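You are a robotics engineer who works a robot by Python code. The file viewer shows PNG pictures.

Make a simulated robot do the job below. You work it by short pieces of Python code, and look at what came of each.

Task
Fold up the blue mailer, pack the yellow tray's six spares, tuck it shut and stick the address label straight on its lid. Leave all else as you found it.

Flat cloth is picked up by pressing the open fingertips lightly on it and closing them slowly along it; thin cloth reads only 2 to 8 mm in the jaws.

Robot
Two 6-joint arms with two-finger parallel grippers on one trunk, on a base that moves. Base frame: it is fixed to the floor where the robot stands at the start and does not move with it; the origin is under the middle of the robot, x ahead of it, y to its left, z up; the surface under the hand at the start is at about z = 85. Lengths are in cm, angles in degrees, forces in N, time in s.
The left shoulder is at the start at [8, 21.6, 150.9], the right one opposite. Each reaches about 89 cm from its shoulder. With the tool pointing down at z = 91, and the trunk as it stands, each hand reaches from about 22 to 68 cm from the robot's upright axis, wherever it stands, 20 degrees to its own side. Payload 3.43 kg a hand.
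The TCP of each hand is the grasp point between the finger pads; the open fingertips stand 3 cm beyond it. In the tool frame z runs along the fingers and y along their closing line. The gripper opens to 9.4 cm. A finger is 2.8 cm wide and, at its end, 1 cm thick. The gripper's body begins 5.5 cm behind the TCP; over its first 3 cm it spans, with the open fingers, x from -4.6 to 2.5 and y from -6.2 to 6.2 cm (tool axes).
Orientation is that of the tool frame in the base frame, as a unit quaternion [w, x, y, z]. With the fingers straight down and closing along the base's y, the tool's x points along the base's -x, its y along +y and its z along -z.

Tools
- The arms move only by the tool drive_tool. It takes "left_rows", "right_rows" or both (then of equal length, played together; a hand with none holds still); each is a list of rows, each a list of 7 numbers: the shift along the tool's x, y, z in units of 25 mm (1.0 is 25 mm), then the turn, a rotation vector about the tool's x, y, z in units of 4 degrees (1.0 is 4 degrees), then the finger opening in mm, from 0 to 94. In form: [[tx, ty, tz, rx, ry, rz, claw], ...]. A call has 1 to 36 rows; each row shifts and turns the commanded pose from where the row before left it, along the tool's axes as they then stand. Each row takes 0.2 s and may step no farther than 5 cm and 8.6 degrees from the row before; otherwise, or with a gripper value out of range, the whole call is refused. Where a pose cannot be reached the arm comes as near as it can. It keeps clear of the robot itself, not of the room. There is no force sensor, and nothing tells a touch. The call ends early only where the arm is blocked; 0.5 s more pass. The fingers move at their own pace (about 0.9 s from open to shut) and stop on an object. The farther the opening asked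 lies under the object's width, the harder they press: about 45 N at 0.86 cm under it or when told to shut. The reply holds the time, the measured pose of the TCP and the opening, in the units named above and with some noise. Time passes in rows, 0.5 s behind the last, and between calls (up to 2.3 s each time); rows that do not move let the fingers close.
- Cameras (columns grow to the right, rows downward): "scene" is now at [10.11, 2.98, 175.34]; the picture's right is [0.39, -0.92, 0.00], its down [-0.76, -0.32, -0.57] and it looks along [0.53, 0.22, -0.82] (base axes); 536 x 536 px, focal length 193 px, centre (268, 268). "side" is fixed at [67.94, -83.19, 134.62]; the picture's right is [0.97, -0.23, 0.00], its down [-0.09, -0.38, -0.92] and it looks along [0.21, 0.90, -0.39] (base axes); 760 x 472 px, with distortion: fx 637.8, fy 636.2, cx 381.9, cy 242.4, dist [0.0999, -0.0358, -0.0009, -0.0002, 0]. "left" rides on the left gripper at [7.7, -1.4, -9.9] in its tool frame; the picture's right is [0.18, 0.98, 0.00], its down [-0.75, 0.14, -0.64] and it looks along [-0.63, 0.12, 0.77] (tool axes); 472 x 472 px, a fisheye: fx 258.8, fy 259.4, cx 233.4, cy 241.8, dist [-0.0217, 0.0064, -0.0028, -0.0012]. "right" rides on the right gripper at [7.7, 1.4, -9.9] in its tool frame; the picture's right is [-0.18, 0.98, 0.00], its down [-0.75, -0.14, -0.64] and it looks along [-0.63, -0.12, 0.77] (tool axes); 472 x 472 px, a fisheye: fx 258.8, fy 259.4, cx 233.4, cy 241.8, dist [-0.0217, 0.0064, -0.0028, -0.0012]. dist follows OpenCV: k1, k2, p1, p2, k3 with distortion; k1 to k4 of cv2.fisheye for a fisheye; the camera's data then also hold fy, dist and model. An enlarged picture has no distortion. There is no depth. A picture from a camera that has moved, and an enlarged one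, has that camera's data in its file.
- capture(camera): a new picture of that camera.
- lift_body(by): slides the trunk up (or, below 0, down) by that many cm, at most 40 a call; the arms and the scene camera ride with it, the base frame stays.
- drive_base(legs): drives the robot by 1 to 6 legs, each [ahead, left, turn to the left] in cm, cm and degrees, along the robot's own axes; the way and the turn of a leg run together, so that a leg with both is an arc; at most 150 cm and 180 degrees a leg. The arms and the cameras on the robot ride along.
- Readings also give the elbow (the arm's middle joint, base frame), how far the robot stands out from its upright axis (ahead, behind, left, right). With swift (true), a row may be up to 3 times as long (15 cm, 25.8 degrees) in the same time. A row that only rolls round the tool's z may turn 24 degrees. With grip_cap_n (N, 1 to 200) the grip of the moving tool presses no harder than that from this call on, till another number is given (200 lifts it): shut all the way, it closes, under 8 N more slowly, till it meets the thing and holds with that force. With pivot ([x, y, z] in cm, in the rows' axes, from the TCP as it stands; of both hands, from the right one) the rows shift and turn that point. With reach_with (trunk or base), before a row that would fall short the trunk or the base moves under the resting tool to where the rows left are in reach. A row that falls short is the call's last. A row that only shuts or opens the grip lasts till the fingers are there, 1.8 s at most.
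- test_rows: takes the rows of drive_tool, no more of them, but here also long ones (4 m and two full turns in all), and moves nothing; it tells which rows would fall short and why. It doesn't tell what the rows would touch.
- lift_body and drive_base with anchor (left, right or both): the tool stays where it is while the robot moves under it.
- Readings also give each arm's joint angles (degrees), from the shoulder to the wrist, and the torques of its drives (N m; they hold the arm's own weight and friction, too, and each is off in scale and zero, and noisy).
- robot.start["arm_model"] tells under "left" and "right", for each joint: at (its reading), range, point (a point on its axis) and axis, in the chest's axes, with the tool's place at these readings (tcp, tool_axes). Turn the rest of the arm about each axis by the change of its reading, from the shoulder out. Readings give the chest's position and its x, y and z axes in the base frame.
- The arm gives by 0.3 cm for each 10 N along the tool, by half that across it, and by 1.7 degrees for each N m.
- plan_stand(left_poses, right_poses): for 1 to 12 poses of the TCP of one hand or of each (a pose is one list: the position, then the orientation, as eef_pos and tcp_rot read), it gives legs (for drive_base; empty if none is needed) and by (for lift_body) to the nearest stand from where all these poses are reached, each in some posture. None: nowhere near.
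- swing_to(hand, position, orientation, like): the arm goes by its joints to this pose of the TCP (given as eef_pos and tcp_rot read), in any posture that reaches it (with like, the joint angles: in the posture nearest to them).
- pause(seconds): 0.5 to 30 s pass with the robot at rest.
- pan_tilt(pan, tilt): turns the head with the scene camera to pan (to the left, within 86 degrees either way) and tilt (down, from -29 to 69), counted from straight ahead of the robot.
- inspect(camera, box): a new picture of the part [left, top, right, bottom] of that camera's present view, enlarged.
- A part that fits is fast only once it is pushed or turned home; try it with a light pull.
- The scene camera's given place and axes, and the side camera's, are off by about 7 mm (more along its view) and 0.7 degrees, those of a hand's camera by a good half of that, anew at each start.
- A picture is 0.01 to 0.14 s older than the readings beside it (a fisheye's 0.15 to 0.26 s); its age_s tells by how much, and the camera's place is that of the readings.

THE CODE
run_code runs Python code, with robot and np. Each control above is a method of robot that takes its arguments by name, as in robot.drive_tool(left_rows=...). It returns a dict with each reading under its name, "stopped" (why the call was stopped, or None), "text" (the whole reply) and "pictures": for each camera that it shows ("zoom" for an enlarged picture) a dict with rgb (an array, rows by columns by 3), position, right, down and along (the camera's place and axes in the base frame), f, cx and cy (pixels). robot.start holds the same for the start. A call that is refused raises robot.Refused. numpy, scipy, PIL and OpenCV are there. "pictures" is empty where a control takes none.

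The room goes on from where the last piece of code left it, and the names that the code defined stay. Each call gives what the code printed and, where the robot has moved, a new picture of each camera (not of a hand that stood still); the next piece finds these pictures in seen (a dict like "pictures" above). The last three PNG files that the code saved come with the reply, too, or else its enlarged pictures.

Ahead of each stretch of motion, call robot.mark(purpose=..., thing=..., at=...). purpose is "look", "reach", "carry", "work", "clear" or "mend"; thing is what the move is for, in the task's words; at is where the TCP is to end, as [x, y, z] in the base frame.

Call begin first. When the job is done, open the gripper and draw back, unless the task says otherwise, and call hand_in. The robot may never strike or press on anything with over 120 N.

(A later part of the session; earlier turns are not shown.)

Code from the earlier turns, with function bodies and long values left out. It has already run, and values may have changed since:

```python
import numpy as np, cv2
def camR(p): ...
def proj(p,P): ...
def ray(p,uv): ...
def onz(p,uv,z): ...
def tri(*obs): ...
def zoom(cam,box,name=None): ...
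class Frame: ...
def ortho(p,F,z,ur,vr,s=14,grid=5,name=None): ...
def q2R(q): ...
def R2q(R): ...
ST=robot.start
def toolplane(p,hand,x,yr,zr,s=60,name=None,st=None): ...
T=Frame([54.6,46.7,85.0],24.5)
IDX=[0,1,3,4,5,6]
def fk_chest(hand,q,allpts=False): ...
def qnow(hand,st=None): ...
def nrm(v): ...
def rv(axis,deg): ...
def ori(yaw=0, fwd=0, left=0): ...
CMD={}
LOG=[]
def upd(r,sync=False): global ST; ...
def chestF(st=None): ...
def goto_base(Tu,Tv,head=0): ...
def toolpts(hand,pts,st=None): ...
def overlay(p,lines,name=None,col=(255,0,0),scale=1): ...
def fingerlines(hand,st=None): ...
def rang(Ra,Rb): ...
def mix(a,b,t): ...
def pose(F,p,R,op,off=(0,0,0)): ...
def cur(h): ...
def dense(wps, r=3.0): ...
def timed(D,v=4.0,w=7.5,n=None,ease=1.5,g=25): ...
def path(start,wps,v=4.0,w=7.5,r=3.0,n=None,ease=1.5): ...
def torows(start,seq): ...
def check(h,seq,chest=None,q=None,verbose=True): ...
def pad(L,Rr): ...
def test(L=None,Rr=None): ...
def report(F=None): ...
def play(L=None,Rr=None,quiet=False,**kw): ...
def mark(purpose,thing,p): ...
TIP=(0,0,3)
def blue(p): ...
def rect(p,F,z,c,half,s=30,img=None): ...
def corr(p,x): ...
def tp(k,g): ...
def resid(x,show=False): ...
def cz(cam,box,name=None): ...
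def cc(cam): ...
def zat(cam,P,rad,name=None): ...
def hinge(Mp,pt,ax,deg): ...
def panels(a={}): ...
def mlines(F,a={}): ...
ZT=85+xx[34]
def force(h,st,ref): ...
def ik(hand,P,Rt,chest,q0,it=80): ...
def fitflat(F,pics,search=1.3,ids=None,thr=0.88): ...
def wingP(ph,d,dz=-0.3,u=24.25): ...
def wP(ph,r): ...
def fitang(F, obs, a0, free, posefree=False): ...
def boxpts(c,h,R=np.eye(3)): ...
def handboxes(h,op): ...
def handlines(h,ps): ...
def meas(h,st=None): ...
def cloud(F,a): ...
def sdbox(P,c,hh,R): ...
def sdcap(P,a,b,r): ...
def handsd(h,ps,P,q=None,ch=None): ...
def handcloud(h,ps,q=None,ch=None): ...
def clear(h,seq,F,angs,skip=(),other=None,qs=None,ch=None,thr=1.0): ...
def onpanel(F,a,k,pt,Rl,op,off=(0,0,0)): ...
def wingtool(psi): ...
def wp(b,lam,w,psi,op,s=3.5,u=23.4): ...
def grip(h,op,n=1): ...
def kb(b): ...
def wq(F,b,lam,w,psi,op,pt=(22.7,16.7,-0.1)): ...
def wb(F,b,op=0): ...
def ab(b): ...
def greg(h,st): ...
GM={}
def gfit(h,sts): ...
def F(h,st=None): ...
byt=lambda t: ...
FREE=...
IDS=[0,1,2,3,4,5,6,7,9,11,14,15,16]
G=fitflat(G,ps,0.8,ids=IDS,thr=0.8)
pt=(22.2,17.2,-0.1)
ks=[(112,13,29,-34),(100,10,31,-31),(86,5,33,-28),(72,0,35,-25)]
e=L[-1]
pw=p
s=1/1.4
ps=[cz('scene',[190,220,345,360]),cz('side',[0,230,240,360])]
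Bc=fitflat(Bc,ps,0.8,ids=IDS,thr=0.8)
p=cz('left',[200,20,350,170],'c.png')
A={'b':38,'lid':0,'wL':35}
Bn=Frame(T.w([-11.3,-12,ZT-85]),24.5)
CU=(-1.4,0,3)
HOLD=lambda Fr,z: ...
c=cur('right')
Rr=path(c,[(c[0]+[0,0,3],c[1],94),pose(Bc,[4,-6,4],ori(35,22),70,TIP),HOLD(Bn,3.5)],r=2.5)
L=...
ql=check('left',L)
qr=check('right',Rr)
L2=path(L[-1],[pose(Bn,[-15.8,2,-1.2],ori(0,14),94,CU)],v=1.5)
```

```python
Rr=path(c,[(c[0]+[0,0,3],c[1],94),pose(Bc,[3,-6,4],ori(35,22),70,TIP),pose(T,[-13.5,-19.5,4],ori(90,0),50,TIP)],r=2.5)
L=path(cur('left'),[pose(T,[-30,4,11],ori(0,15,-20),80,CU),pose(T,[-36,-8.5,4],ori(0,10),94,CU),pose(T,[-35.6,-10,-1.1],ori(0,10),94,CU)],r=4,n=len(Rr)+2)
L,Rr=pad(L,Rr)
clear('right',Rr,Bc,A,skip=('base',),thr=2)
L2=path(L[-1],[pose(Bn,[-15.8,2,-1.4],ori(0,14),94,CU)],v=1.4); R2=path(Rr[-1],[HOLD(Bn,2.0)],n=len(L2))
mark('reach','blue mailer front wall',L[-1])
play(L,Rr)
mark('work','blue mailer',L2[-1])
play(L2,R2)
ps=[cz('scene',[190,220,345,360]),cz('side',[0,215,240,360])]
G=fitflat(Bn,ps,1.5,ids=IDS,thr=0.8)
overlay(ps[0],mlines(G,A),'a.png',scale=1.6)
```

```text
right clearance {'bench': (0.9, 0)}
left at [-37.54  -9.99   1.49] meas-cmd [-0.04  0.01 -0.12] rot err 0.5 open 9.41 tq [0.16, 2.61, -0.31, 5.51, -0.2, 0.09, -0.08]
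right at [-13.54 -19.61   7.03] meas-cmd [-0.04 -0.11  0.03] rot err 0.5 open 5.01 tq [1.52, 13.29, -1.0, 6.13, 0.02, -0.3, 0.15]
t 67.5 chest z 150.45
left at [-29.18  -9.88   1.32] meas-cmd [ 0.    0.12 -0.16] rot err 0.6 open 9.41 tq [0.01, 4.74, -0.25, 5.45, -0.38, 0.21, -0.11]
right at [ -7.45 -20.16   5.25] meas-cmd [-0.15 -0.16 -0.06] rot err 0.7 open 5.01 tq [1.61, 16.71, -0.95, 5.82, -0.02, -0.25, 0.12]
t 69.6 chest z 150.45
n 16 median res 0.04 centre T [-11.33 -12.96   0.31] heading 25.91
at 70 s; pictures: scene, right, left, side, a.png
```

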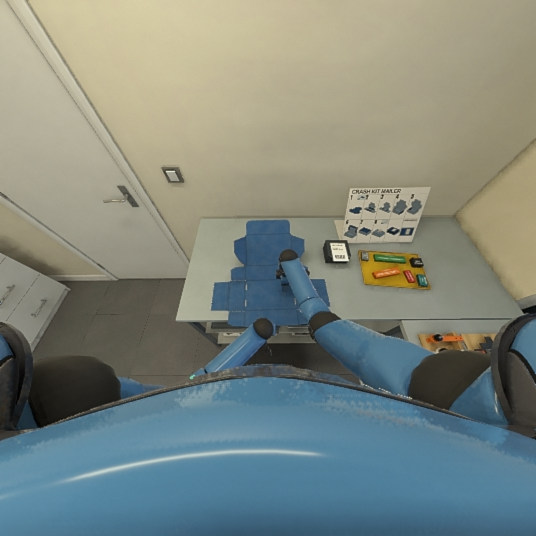

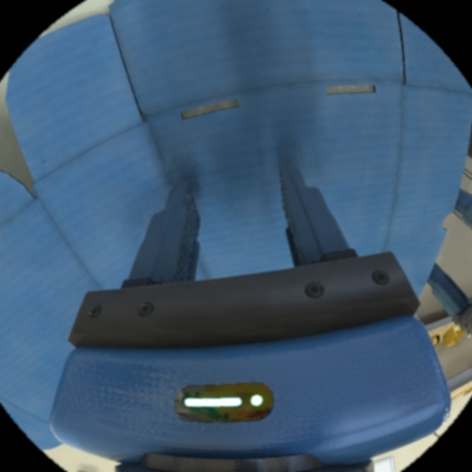

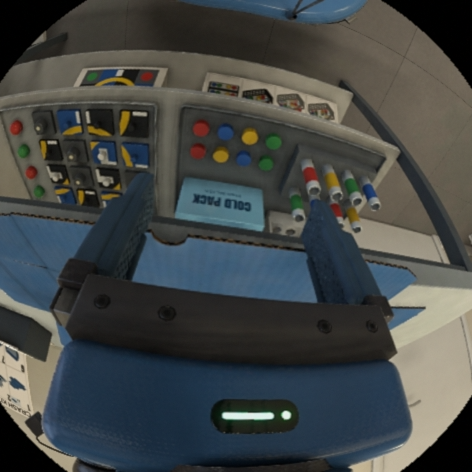

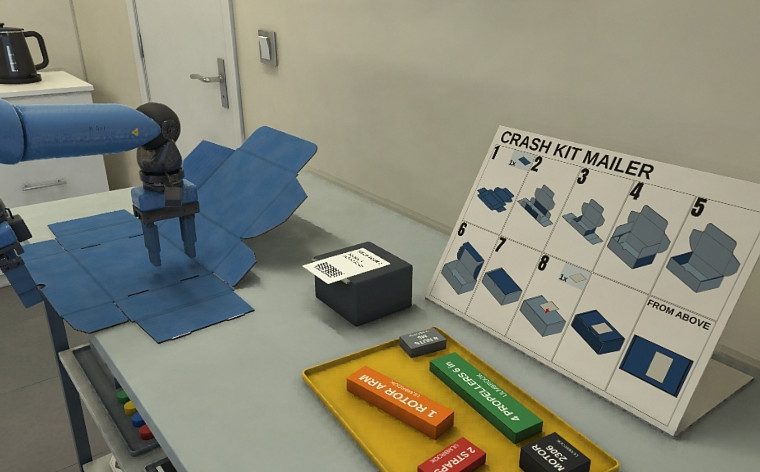

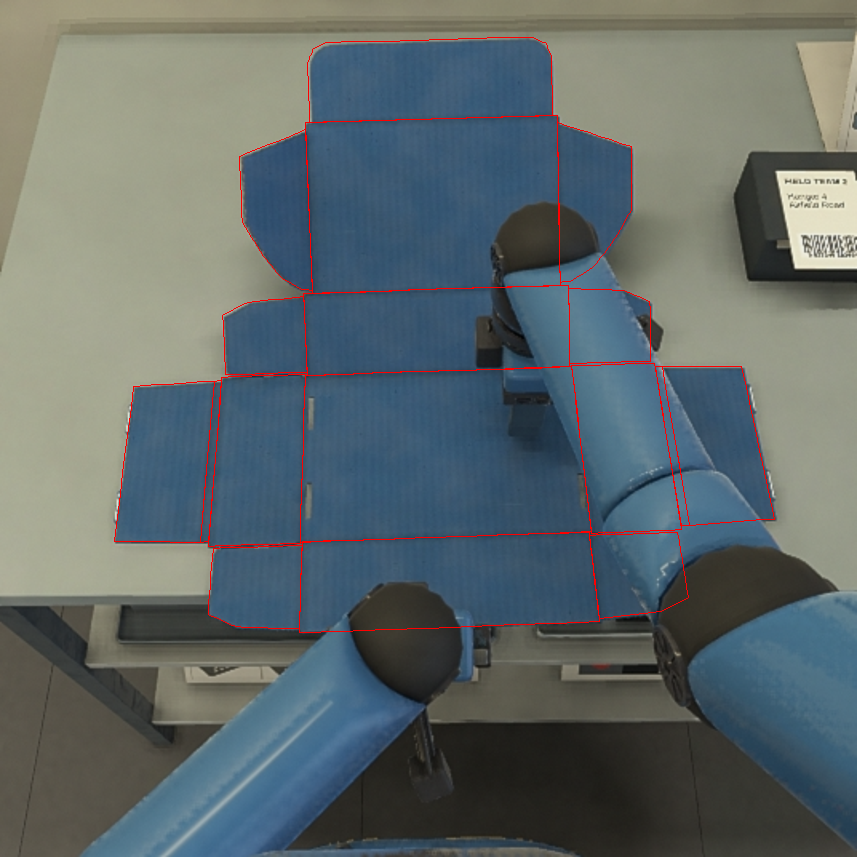

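```python
Bc=G
FREE['right']+=[LOG[-1],LOG[-2]]; FREE['left']+=[LOG[-1],LOG[-2],LOG[-3]]
def gfit(h,sts):
    X=np.concatenate([greg(h,s) for s in sts]); y=np.concatenate([np.array(s[h+'_joint torques'])[IDX] for s in sts])
    GM[h]=np.linalg.solve(X.T@X+np.diag([1e-2]*4+[0.05]*6),X.T@y); print(h,GM[h],'rms',(X@GM[h]-y).reshape(-1,6).std(0))
for h in FREE: gfit(h,FREE[h])
HOLD=lambda Fr,z:pose(Fr,[4.0,-7.7,z],ori(90,0),50,TIP)
Rr=path(cur('right'),[HOLD(Bc,0.3)],v=1.5,ease=1); Rr+=path(Rr[-1],[HOLD(Bc,-0.8)],v=0.6,ease=1)
def fw(ph,r,tl,v=2.3): a=np.radians(ph); return pose(Bc,[-8.2-r*np.cos(a),v,r*np.sin(a)],ori(0,tl),94,CU)
L=path(cur('left'),[fw(-14,7.15,35)],n=len(Rr))
phs=np.arange(-10,134,4); L+=timed([L[-1]]+[fw(ph,np.interp(ph,[-14,30,70],[7.15,6.5,6.2]),np.interp(ph,[90,133],[35,22])) for ph in phs],v=1.6,w=6)
ql=check('left',L); qr=check('right',Rr); clear('left',L,Bc,A,skip=('f','base'),other=(Rr,qr),qs=ql,thr=1.5); test(L,Rr)
mark('work','blue mailer front wall',L[-1])
play(L,Rr); print(F('left'),F('right'))
p=zat('side',Bc.w([-4,0,4]),14); overlay(p,mlines(Bc,dict(A,f=132)),'a.png',scale=1.3)
```

```text
left [ 2.47  0.7   1.06  0.08  0.2  -0.04 -0.56  0.06  0.04 -0.09] rms [0.26 0.18 0.27 0.1  0.05 0.04]
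right [ 3.07  1.4   0.67  0.18  1.6   0.62 -0.82  0.06 -0.19  0.14] rms [0.2  0.23 0.14 0.04 0.05 0.03]
left rows 18 ik err 0.00 margin 42 jump 6 lowest(elbow/wrist/cam) 1.5 q end [-37.  -1.  92. -15. -73.  40.]
right rows 6 ik err 0.01 margin 33 jump 2 lowest(elbow/wrist/cam) 10.9 q end [-15.  24.  53.  -0. -77. -76.]
left clearance {'other hand': (4.2, 17), 'bench': (4.0, 17)}
every row is in reach
left at [-18.28 -10.78   7.37] meas-cmd [-0.22  0.04  0.09] rot err 0.2 open 9.41 tq [0.88, 7.59, -0.14, 4.62, -0.6, 0.59, 0.01]
right at [ -7.03 -20.54   3.31] meas-cmd [0.1  0.01 0.8 ] rot err 0.7 open 5.0 tq [0.81, 7.68, -0.86, -0.27, 0.25, -0.28, -0.06]
t 73.6 chest z 150.59
[-3.36 -0.35  3.71] [ 0.6  -1.38 19.13]
at 74 s; pictures: scene, right, left, side, a.png
```

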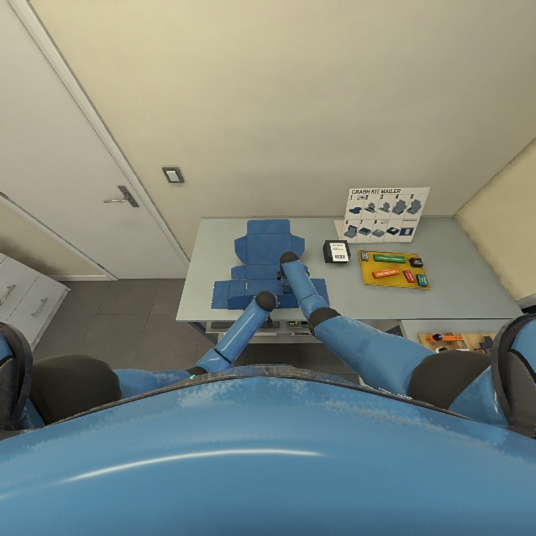

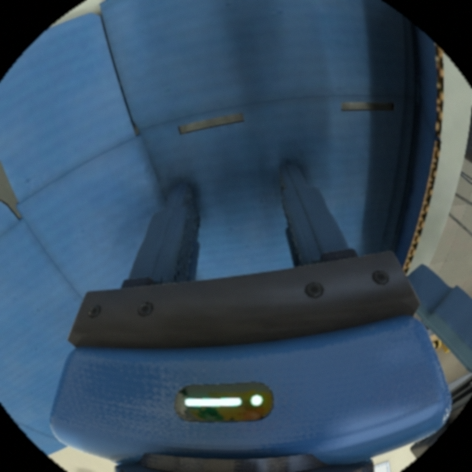

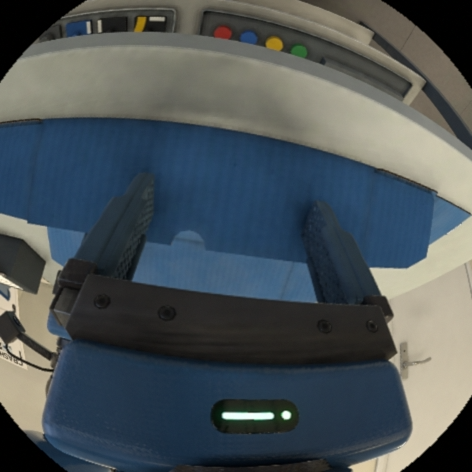

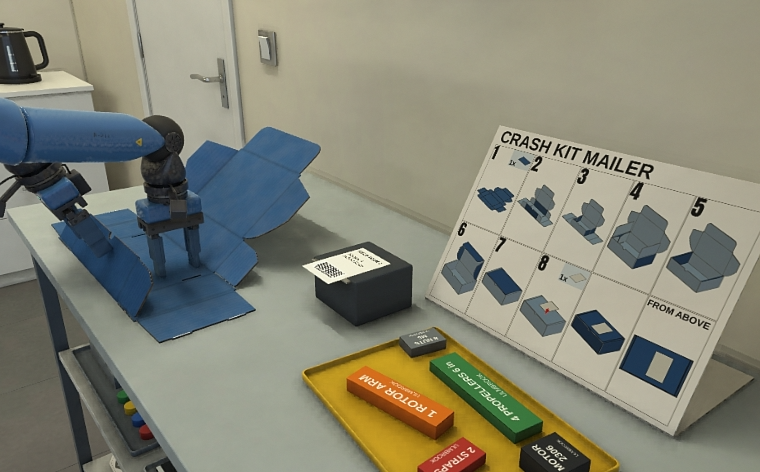

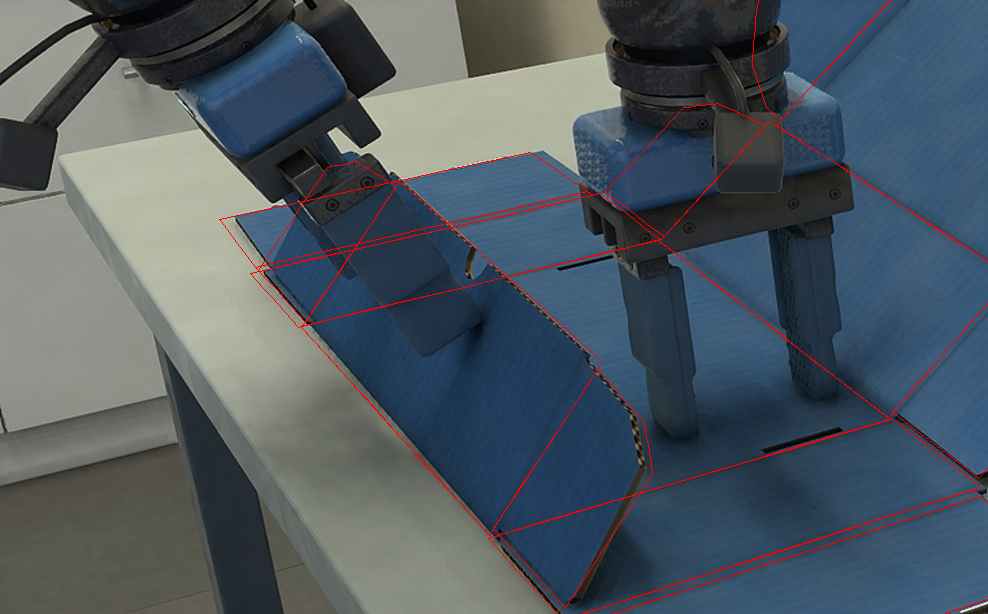

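```python
L=timed([cur('left')]+[fw(ph,6.2,np.interp(ph,[133,171],[22,6])) for ph in np.arange(135,172,3)],v=1.2,w=6)
ql=check('left',L); clear('left',L,Bc,A,skip=('f','base'),other=([meas('right')],[qnow('right')]),qs=ql,thr=1.5)
mark('work','blue mailer front wall',L[-1])
play(L,None); print(F('left'),F('right'))
p=zat('side',Bc.w([-4,0,2]),14); overlay(p,mlines(Bc,dict(A,f=170)),'a.png',scale=1.3)
```

```text
left rows 6 ik err 0.00 margin 35 jump 5 lowest(elbow/wrist/cam) 11.4 q end [-30.  12.  73.  -3. -80.  31.]
left clearance {'bench': (1.0, 5), 'other hand': (2.1, 5)}
left at [-15.35 -10.65   4.79] meas-cmd [-0.19  0.1   0.68] rot err 0.7 open 9.37 tq [0.68, 5.26, -0.33, 1.03, 0.02, 1.31, 0.03]
right at [ -7.16 -20.6    3.22] meas-cmd [-0.02 -0.04  0.71] rot err 0.2 open 4.92 tq [0.96, 8.37, -0.91, 0.37, 0.15, -0.07, 0.24]
t 75.2 chest z 150.58
[-6.19  2.23 18.87] [-0.3  -1.23 18.41]
at 75 s; pictures: scene, left, side, a.png
```

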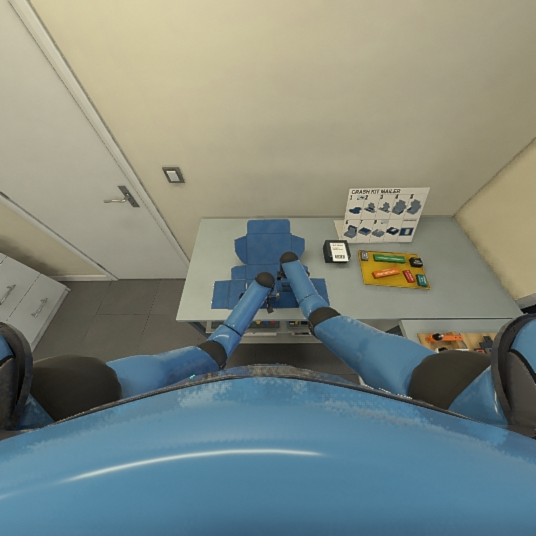

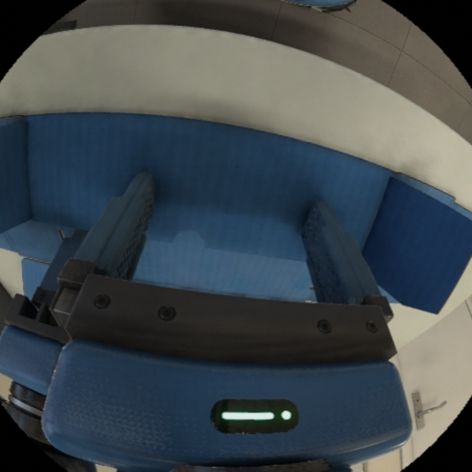

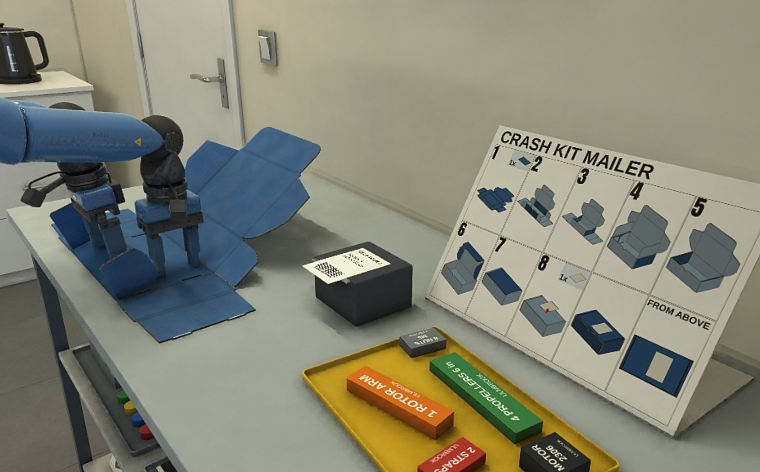

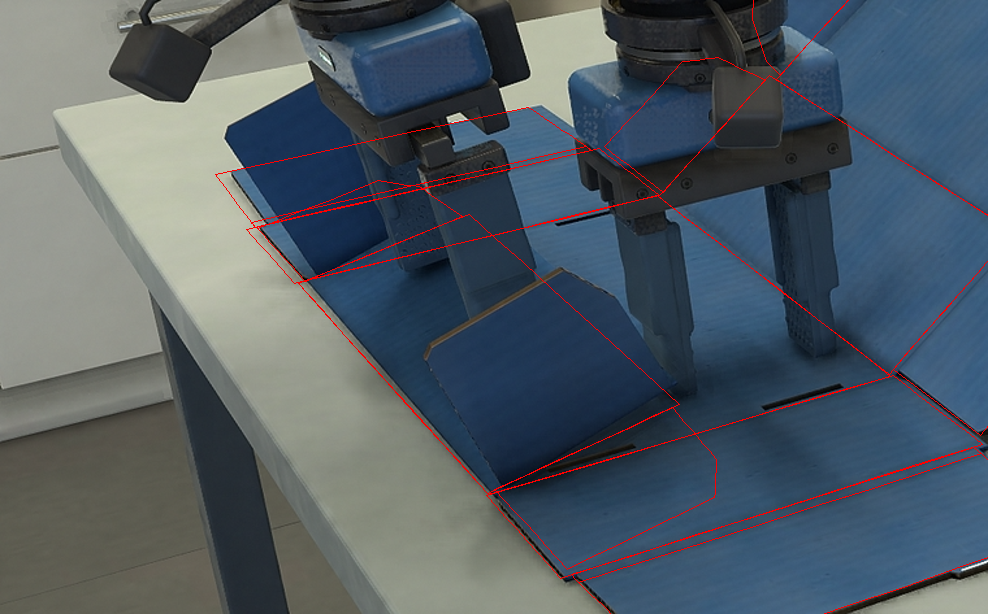

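```python
L=timed([cur('left')]+[fw(ph,6.2,np.interp(ph,[60,90,133,171],[38,35,22,6])) for ph in np.arange(168,57,-3)],v=1.6,w=6)
check('left',L)
mark('work','blue mailer front wall',L[-1])
play(L,None); print(F('left'),F('right'))
p=zat('side',Bc.w([-8,0,3]),14); overlay(p,mlines(Bc,dict(A,f=62)),'a.png',scale=1.3)
```

```text
left rows 10 ik err 0.00 margin 36 jump 6 lowest(elbow/wrist/cam) 7.7 q end [-53. -13.  99. -33. -65.  63.]
left at [-25.52 -10.73   6.9 ] meas-cmd [ 0.11  0.27 -0.28] rot err 0.5 open 9.39 tq [0.37, 4.31, 0.1, 5.06, -0.61, 0.43, -0.11]
right at [ -7.15 -20.6    3.22] meas-cmd [-0.01 -0.05  0.71] rot err 0.4 open 4.95 tq [1.47, 8.1, -0.97, 0.71, 0.08, 0.13, 0.21]
t 78.3 chest z 150.65
[-1.64  0.36  1.95] [-1.22 -0.73 19.07]
at 78 s; pictures: scene, left, side, a.png
```

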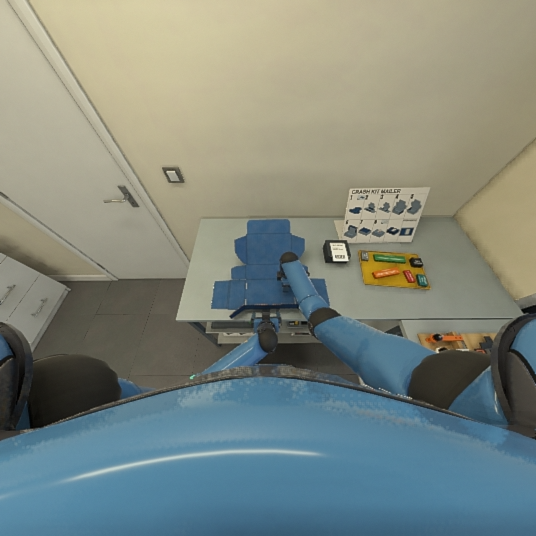

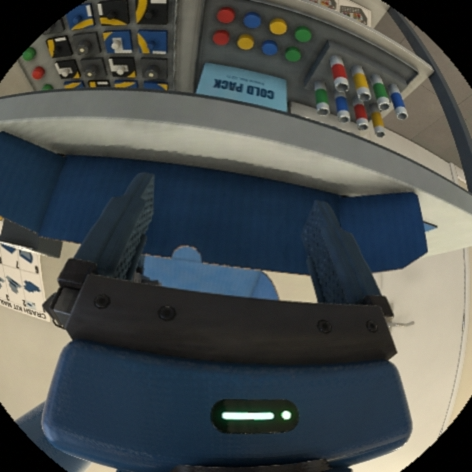

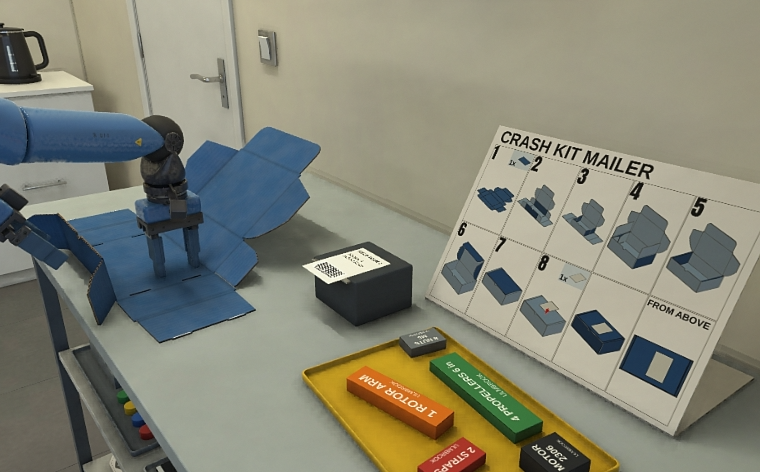

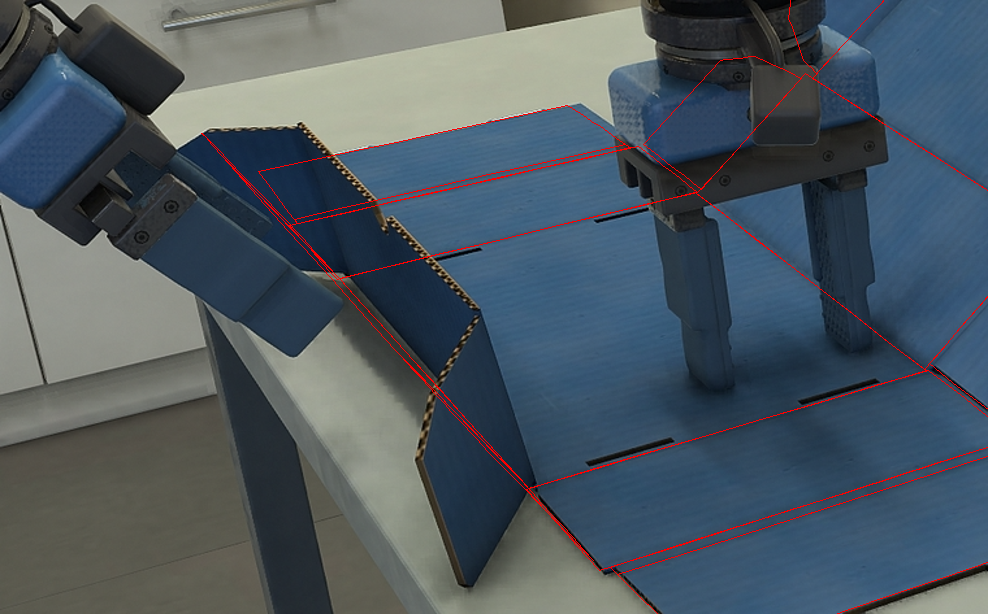

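```python
pw=p; s=1/1.3
ps=[cz('scene',[195,255,345,345]),cz('side',[0,195,260,360]),cc('right')]
Bc=fitflat(Bc,ps,1.0,ids=[0,1,2,3,4,5,6,7,9,11],thr=0.8)
A,_=fitang(Bc,[(pw,'f',(-16,-12.5),np.array((481,309))*s),(pw,'f',(-16,12.5),np.array((303,123))*s),(pw,'efR',(-8.5,-20.2),np.array((473,586))*s),(pw,'efR',(-14.2,-20.2),np.array((424,459))*s),(pw,'efL',(-15.35,17.7),np.array((208,130))*s)],dict(A,f=80,efR=-35,efL=-35),['f','efR','efL'])
overlay(pw,mlines(Bc,A),'a.png',scale=1.3); overlay(ps[0],mlines(Bc,A),'b.png',scale=1.8)
p=cz('left',[330,160,460,290],'c.png')
print(T.l(Bc.w(panels(A)['efR'][1])),T.l(Bc.w(panels(A)['efL'][1])))
```

```text
n 11 median res 0.04 centre T [-10.87 -12.93   0.31] heading 25.41
{'b': 38.0, 'lid': 0.0, 'wL': 35.0, 'f': 83.8, 'efR': -34.4, 'efL': -36.5} T [-10.87 -12.93   0.31] 25.4 res [-0.07 -0.15 -0.15 -0.19 -0.07  0.13  0.07 -0.19 -0.05 -0.08]
[-23.13 -31.98   0.13] [-23.95   5.56   0.11]
at 78 s; pictures: a.png, b.png, c.png
```

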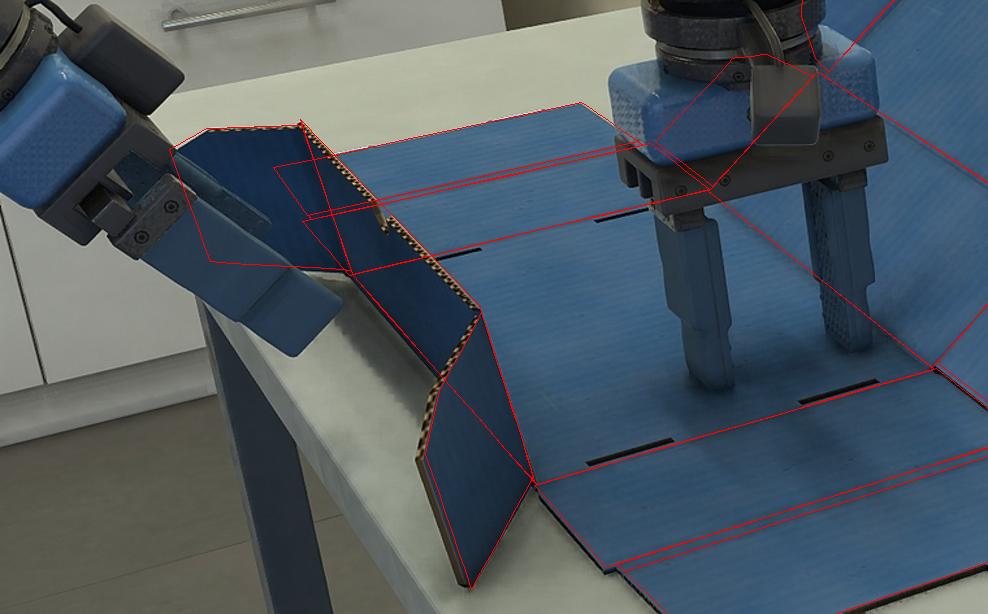

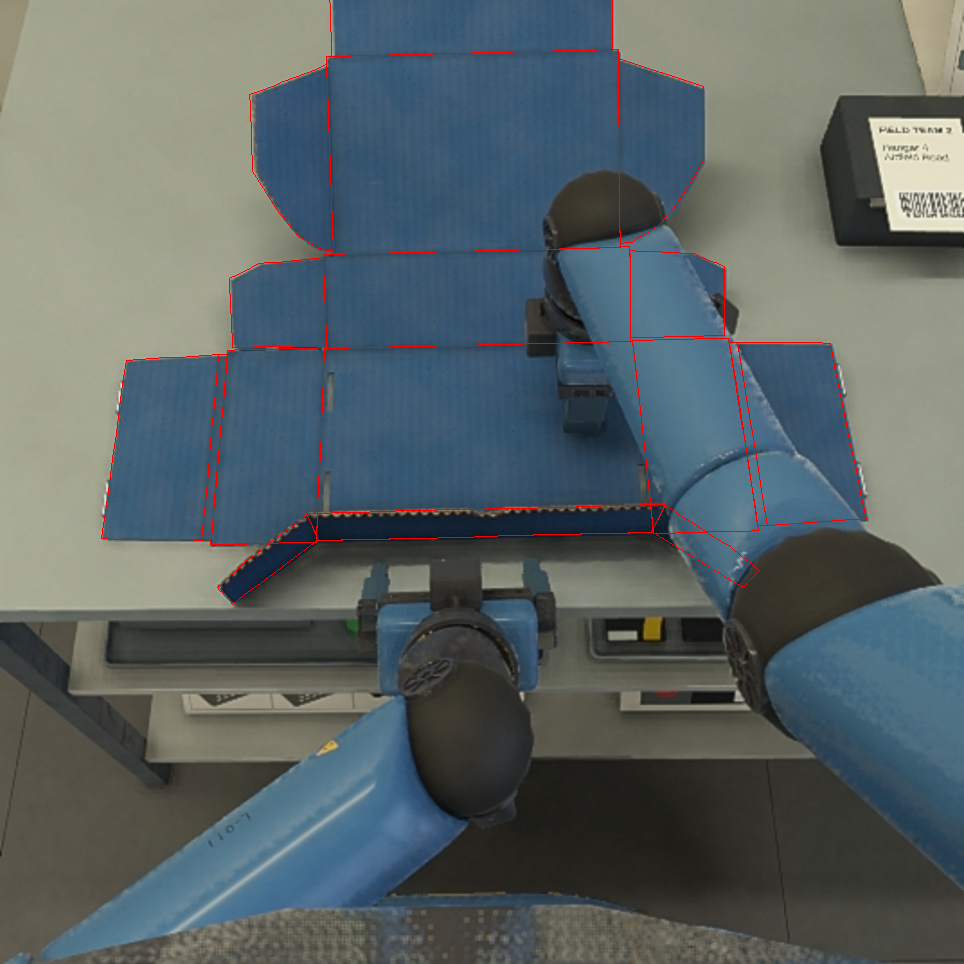

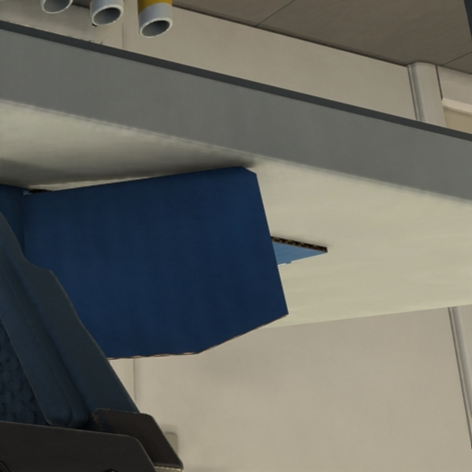

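```python
pm=zat('side',G.w([-4,0,2]),14)
fitang(Bc,[(pm,'f',(-16,-12.5),np.array((679,385))*s),(pm,'efR',(-8.5,-20.2),np.array((425,352))*s),(pm,'efR',(-14.2,-20.2),np.array((556,268))*s),(pm,'efL',(-8.5,20.2),np.array((227,130))*s)],dict(A,f=160,efR=-45,efL=-45),['f','efR','efL'])
p=zat('side',Bc.w([-12,-18,0]),3,'a.png')
p=cz('right',[330,0,472,140],'b.png')
p=zat('side',Bc.w([-8.2,-12.6,0]),2.5,'c.png')
```

```text
{'b': 38.0, 'lid': 0.0, 'wL': 35.0, 'f': 162.4, 'efR': -76.0, 'efL': -57.0} T [-10.87 -12.93   0.31] 25.4 res [-0.02 -0.2   0.02 -0.14  0.51 -0.03 -0.4   0.04]
at 78 s; pictures: a.png, b.png, c.png
```

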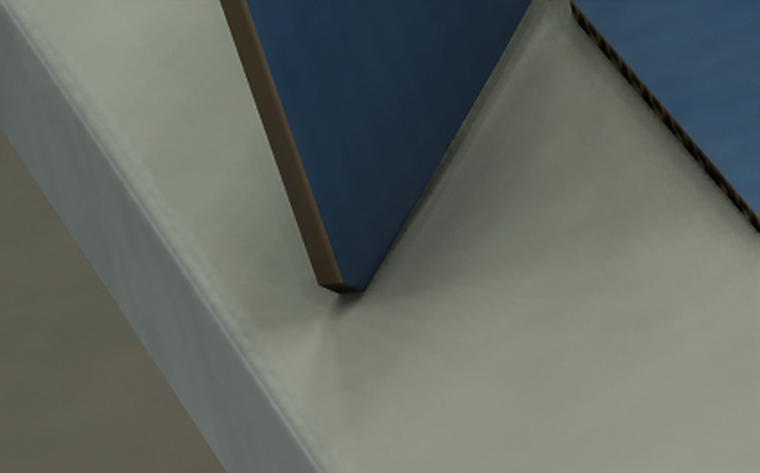

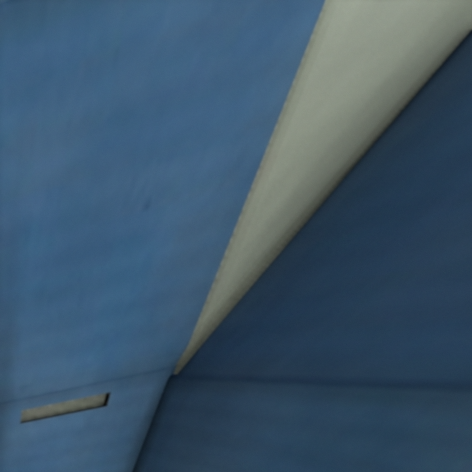

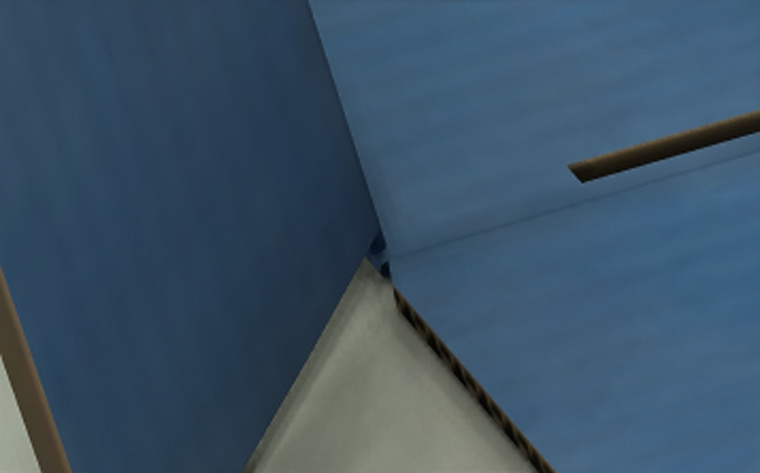

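```python
def earpath(Fr,side,end,eps,op,r=5.3,ht=2.5,lean=0.5,R=None):
    # vertical tool, closing line along u; the finger on the box's inner side pushes the ear. side +1 left, end -1 front
    e=np.radians(eps); H=np.array([end*(8.2+lean),side*12.5]); d=np.array([-end*np.sin(e),side*np.cos(e)]); n=np.array([end*np.cos(e),side*np.sin(e)])
    c=H+r*d+n*(0.15+0.7*abs(n[0])+1.5*abs(n[1]))
    return pose(Fr,[c[0]+end*(op/20+0.75),c[1],ht],ori(-90*side,0) if R is None else R,op,TIP)
def opf(e): return float(np.interp(e,[-60,20,70,100,125,150],[30,45,75,75,68,48]))
es=np.arange(-52,151,4)
c=cur('left')
L0=path(c,[pose(Bc,[-20,8,7],ori(-35,18),55,TIP),earpath(Bc,1,-1,-60,30)],r=3)
L1=timed([L0[-1]]+[earpath(Bc,1,-1,e,opf(e)) for e in es]+[pose(Bc,[-8.55,7.3,2.5],ori(-90,0),8,TIP)],v=2.2,g=14)
ql=check('left',L0+L1); oth=([meas('right')],[qnow('right')])
clear('left',L0,Bc,A,other=oth,qs=ql,thr=1.5)
clear('left',L1,Bc,dict(A,efL=180),skip=('efL',),other=oth,qs=ql[len(L0):],thr=1.0)
test(L0+L1,None)
```

```text
left rows 29 ik err 0.01 margin 24 jump 11 lowest(elbow/wrist/cam) 8.1 q end [-25.   4.  86.   0. -90. -64.]
left clearance {'bench': (2.8, 14), 'other hand': (10.5, 0)}
left clearance {'bench': (2.8, 0), 'other hand': (8.6, 13), ('f', 'tip-'): (-0.1, 13), ('f', 'fin-'): (-0.3, 13), ('f', 'tip+'): (0.4, 13), ('f', 'fin+'): (0.7, 13)}
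every row is in reach
at 78 s; pictures: scene, side
```

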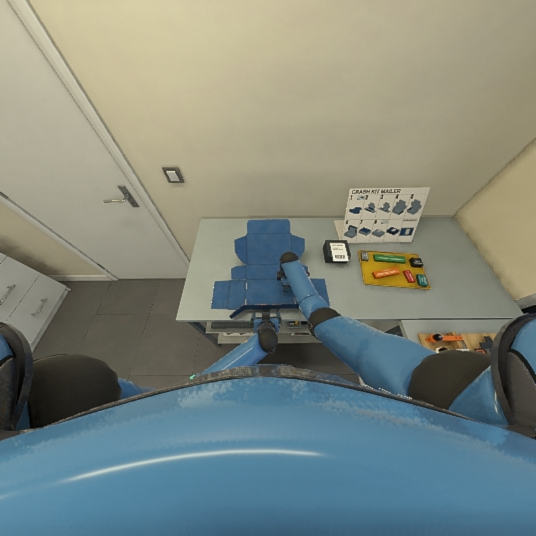

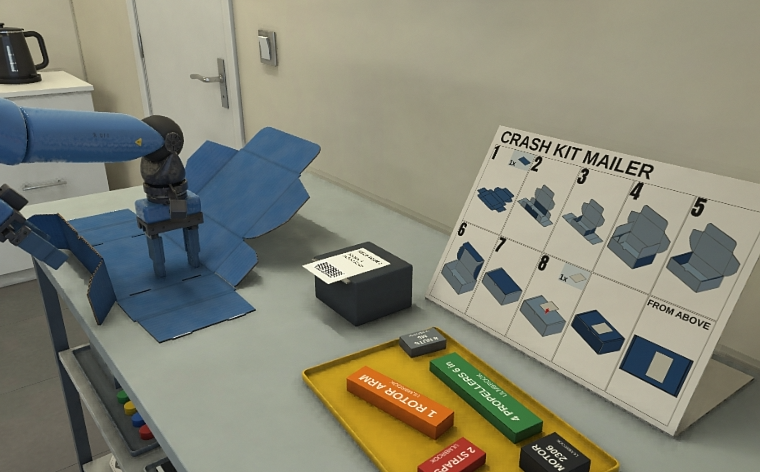

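```python
mark('reach','blue mailer left front ear',L0[-1]); play(L0,None,quiet=True)
mark('work','blue mailer left front ear',L1[-1]); play(L1+[L1[-1]],None); print(F('left'),F('right'))
p=zat('side',Bc.w([-8,0,3]),14); overlay(p,mlines(Bc,dict(A,efL=175)),'a.png',scale=1.3)
```

```text
left at [-19.48  -5.49   5.67] meas-cmd [ 0.05  0.28 -0.14] rot err 0.2 open 4.83 tq [-0.07, 7.93, -0.27, 5.01, 0.08, -0.09, -0.08]
right at [ -7.09 -20.64   3.38] meas-cmd [ 0.05 -0.08  0.87] rot err 0.3 open 4.97 tq [1.16, 7.46, -0.62, 0.34, 0.13, -0.12, 0.11]
t 85.6 chest z 150.65
[0.65 0.2  0.08] [-0.04 -0.88 19.02]
at 86 s; pictures: scene, left, side, a.png
```

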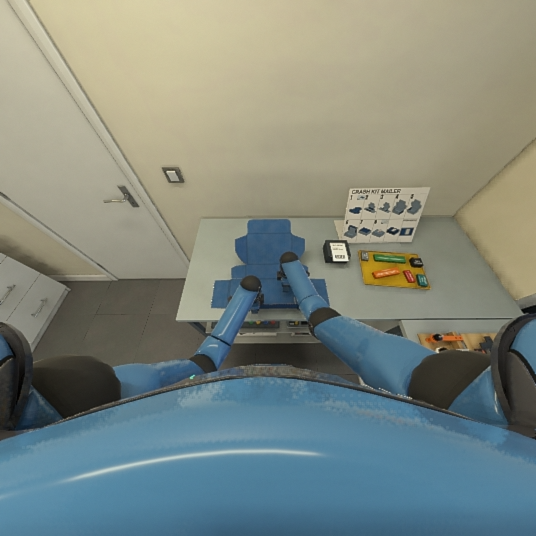

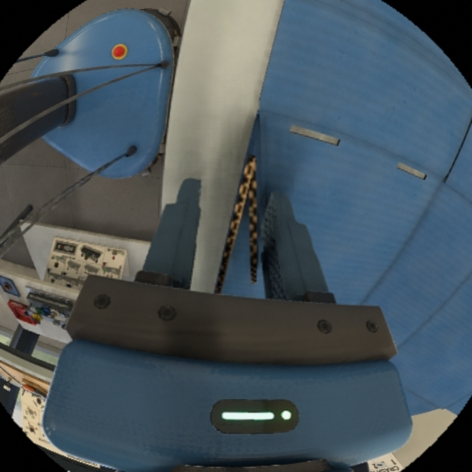

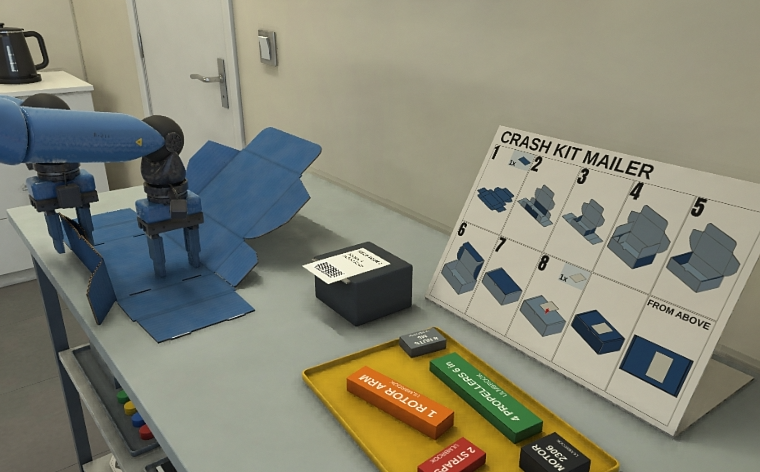

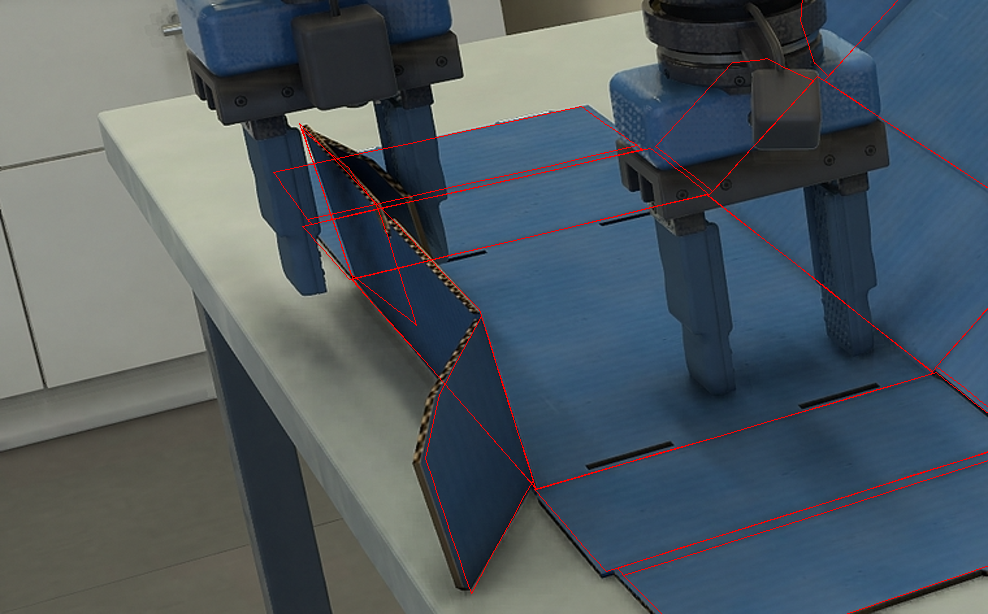

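```python
upd(robot.pause(seconds=0.5)); report()
p=cz('left',[150,110,330,300],'a.png')
```

```text
left at [-19.17  -5.68   5.69] meas-cmd [ 0.36  0.08 -0.12] rot err 0.7 open 1.74 tq [-0.91, 5.46, 0.19, 4.47, 0.64, -1.34, -0.14]
right at [ -7.13 -20.65   3.37] meas-cmd [ 0.01 -0.1   0.86] rot err 0.1 open 4.97 tq [1.45, 8.0, -0.87, 0.48, 0.18, 0.32, 0.19]
t 88.1 chest z 150.6
at 88 s; pictures: scene, left, side, a.png
```

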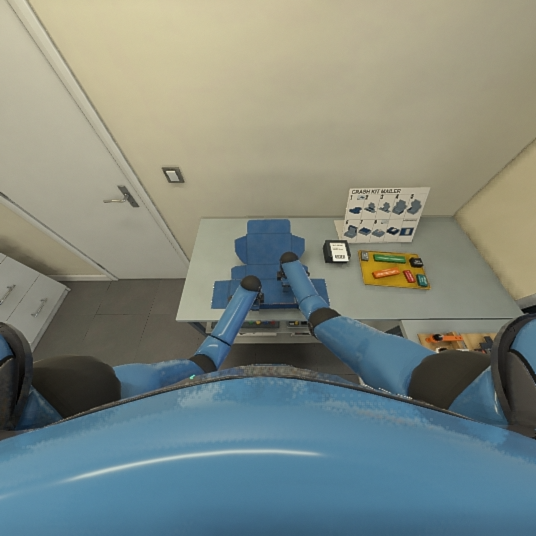

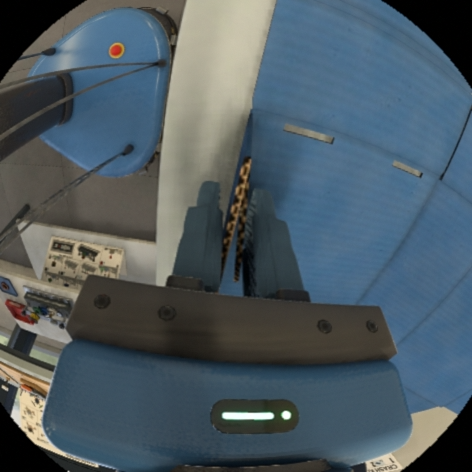

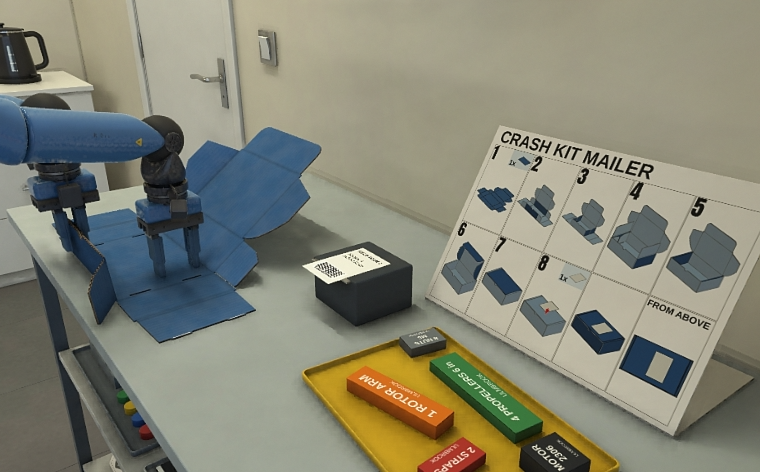

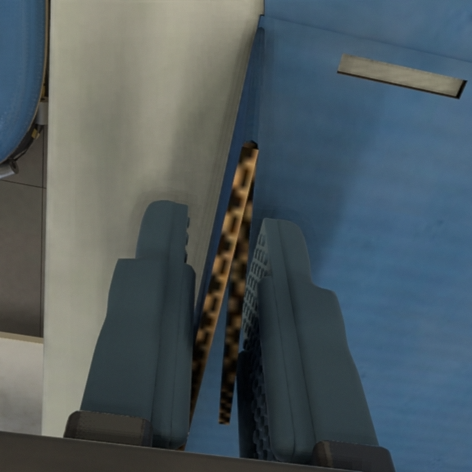

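```python
mark('clear','blue mailer left front ear',earpath(Bc,1,-1,55,60))
L=grip('left',68)+grip('left',72)
L+=timed([L[-1]]+[earpath(Bc,1,-1,e,np.interp(e,[55,100,125,150],[60,75,75,72])) for e in np.arange(150,54,-5)],v=2.2)
check('left',L)
play(L,None,grip_cap_n=200); print(F('left'),F('right'))
p=cz('scene',[205,265,305,325]); overlay(p,mlines(Bc,dict(A,efL=76)),'a.png',scale=1.6)
p2=zat('side',Bc.w([-6,4,3]),14); overlay(p2,mlines(Bc,dict(A,efL=76)),'b.png',scale=1.3)
```

```text
left rows 9 ik err 0.01 margin 24 jump 3 lowest(elbow/wrist/cam) 14.2 q end [-11.  -2.  93.   0. -91. -79.]
left at [-20.27   4.17   5.51] meas-cmd [-0.01  0.25 -0.3 ] rot err 0.2 open 6.03 tq [-0.15, 6.89, -0.2, 5.0, -0.04, 0.05, -0.09]
right at [ -7.14 -20.66   3.38] meas-cmd [-0.   -0.1   0.87] rot err 0.1 open 4.97 tq [1.33, 7.9, -0.69, 0.65, 0.26, 0.01, 0.36]
t 90.9 chest z 150.64
[-0.21  0.26  0.51] [-0.56 -1.1  18.73]
at 91 s; pictures: scene, left, side, a.png, b.png
```

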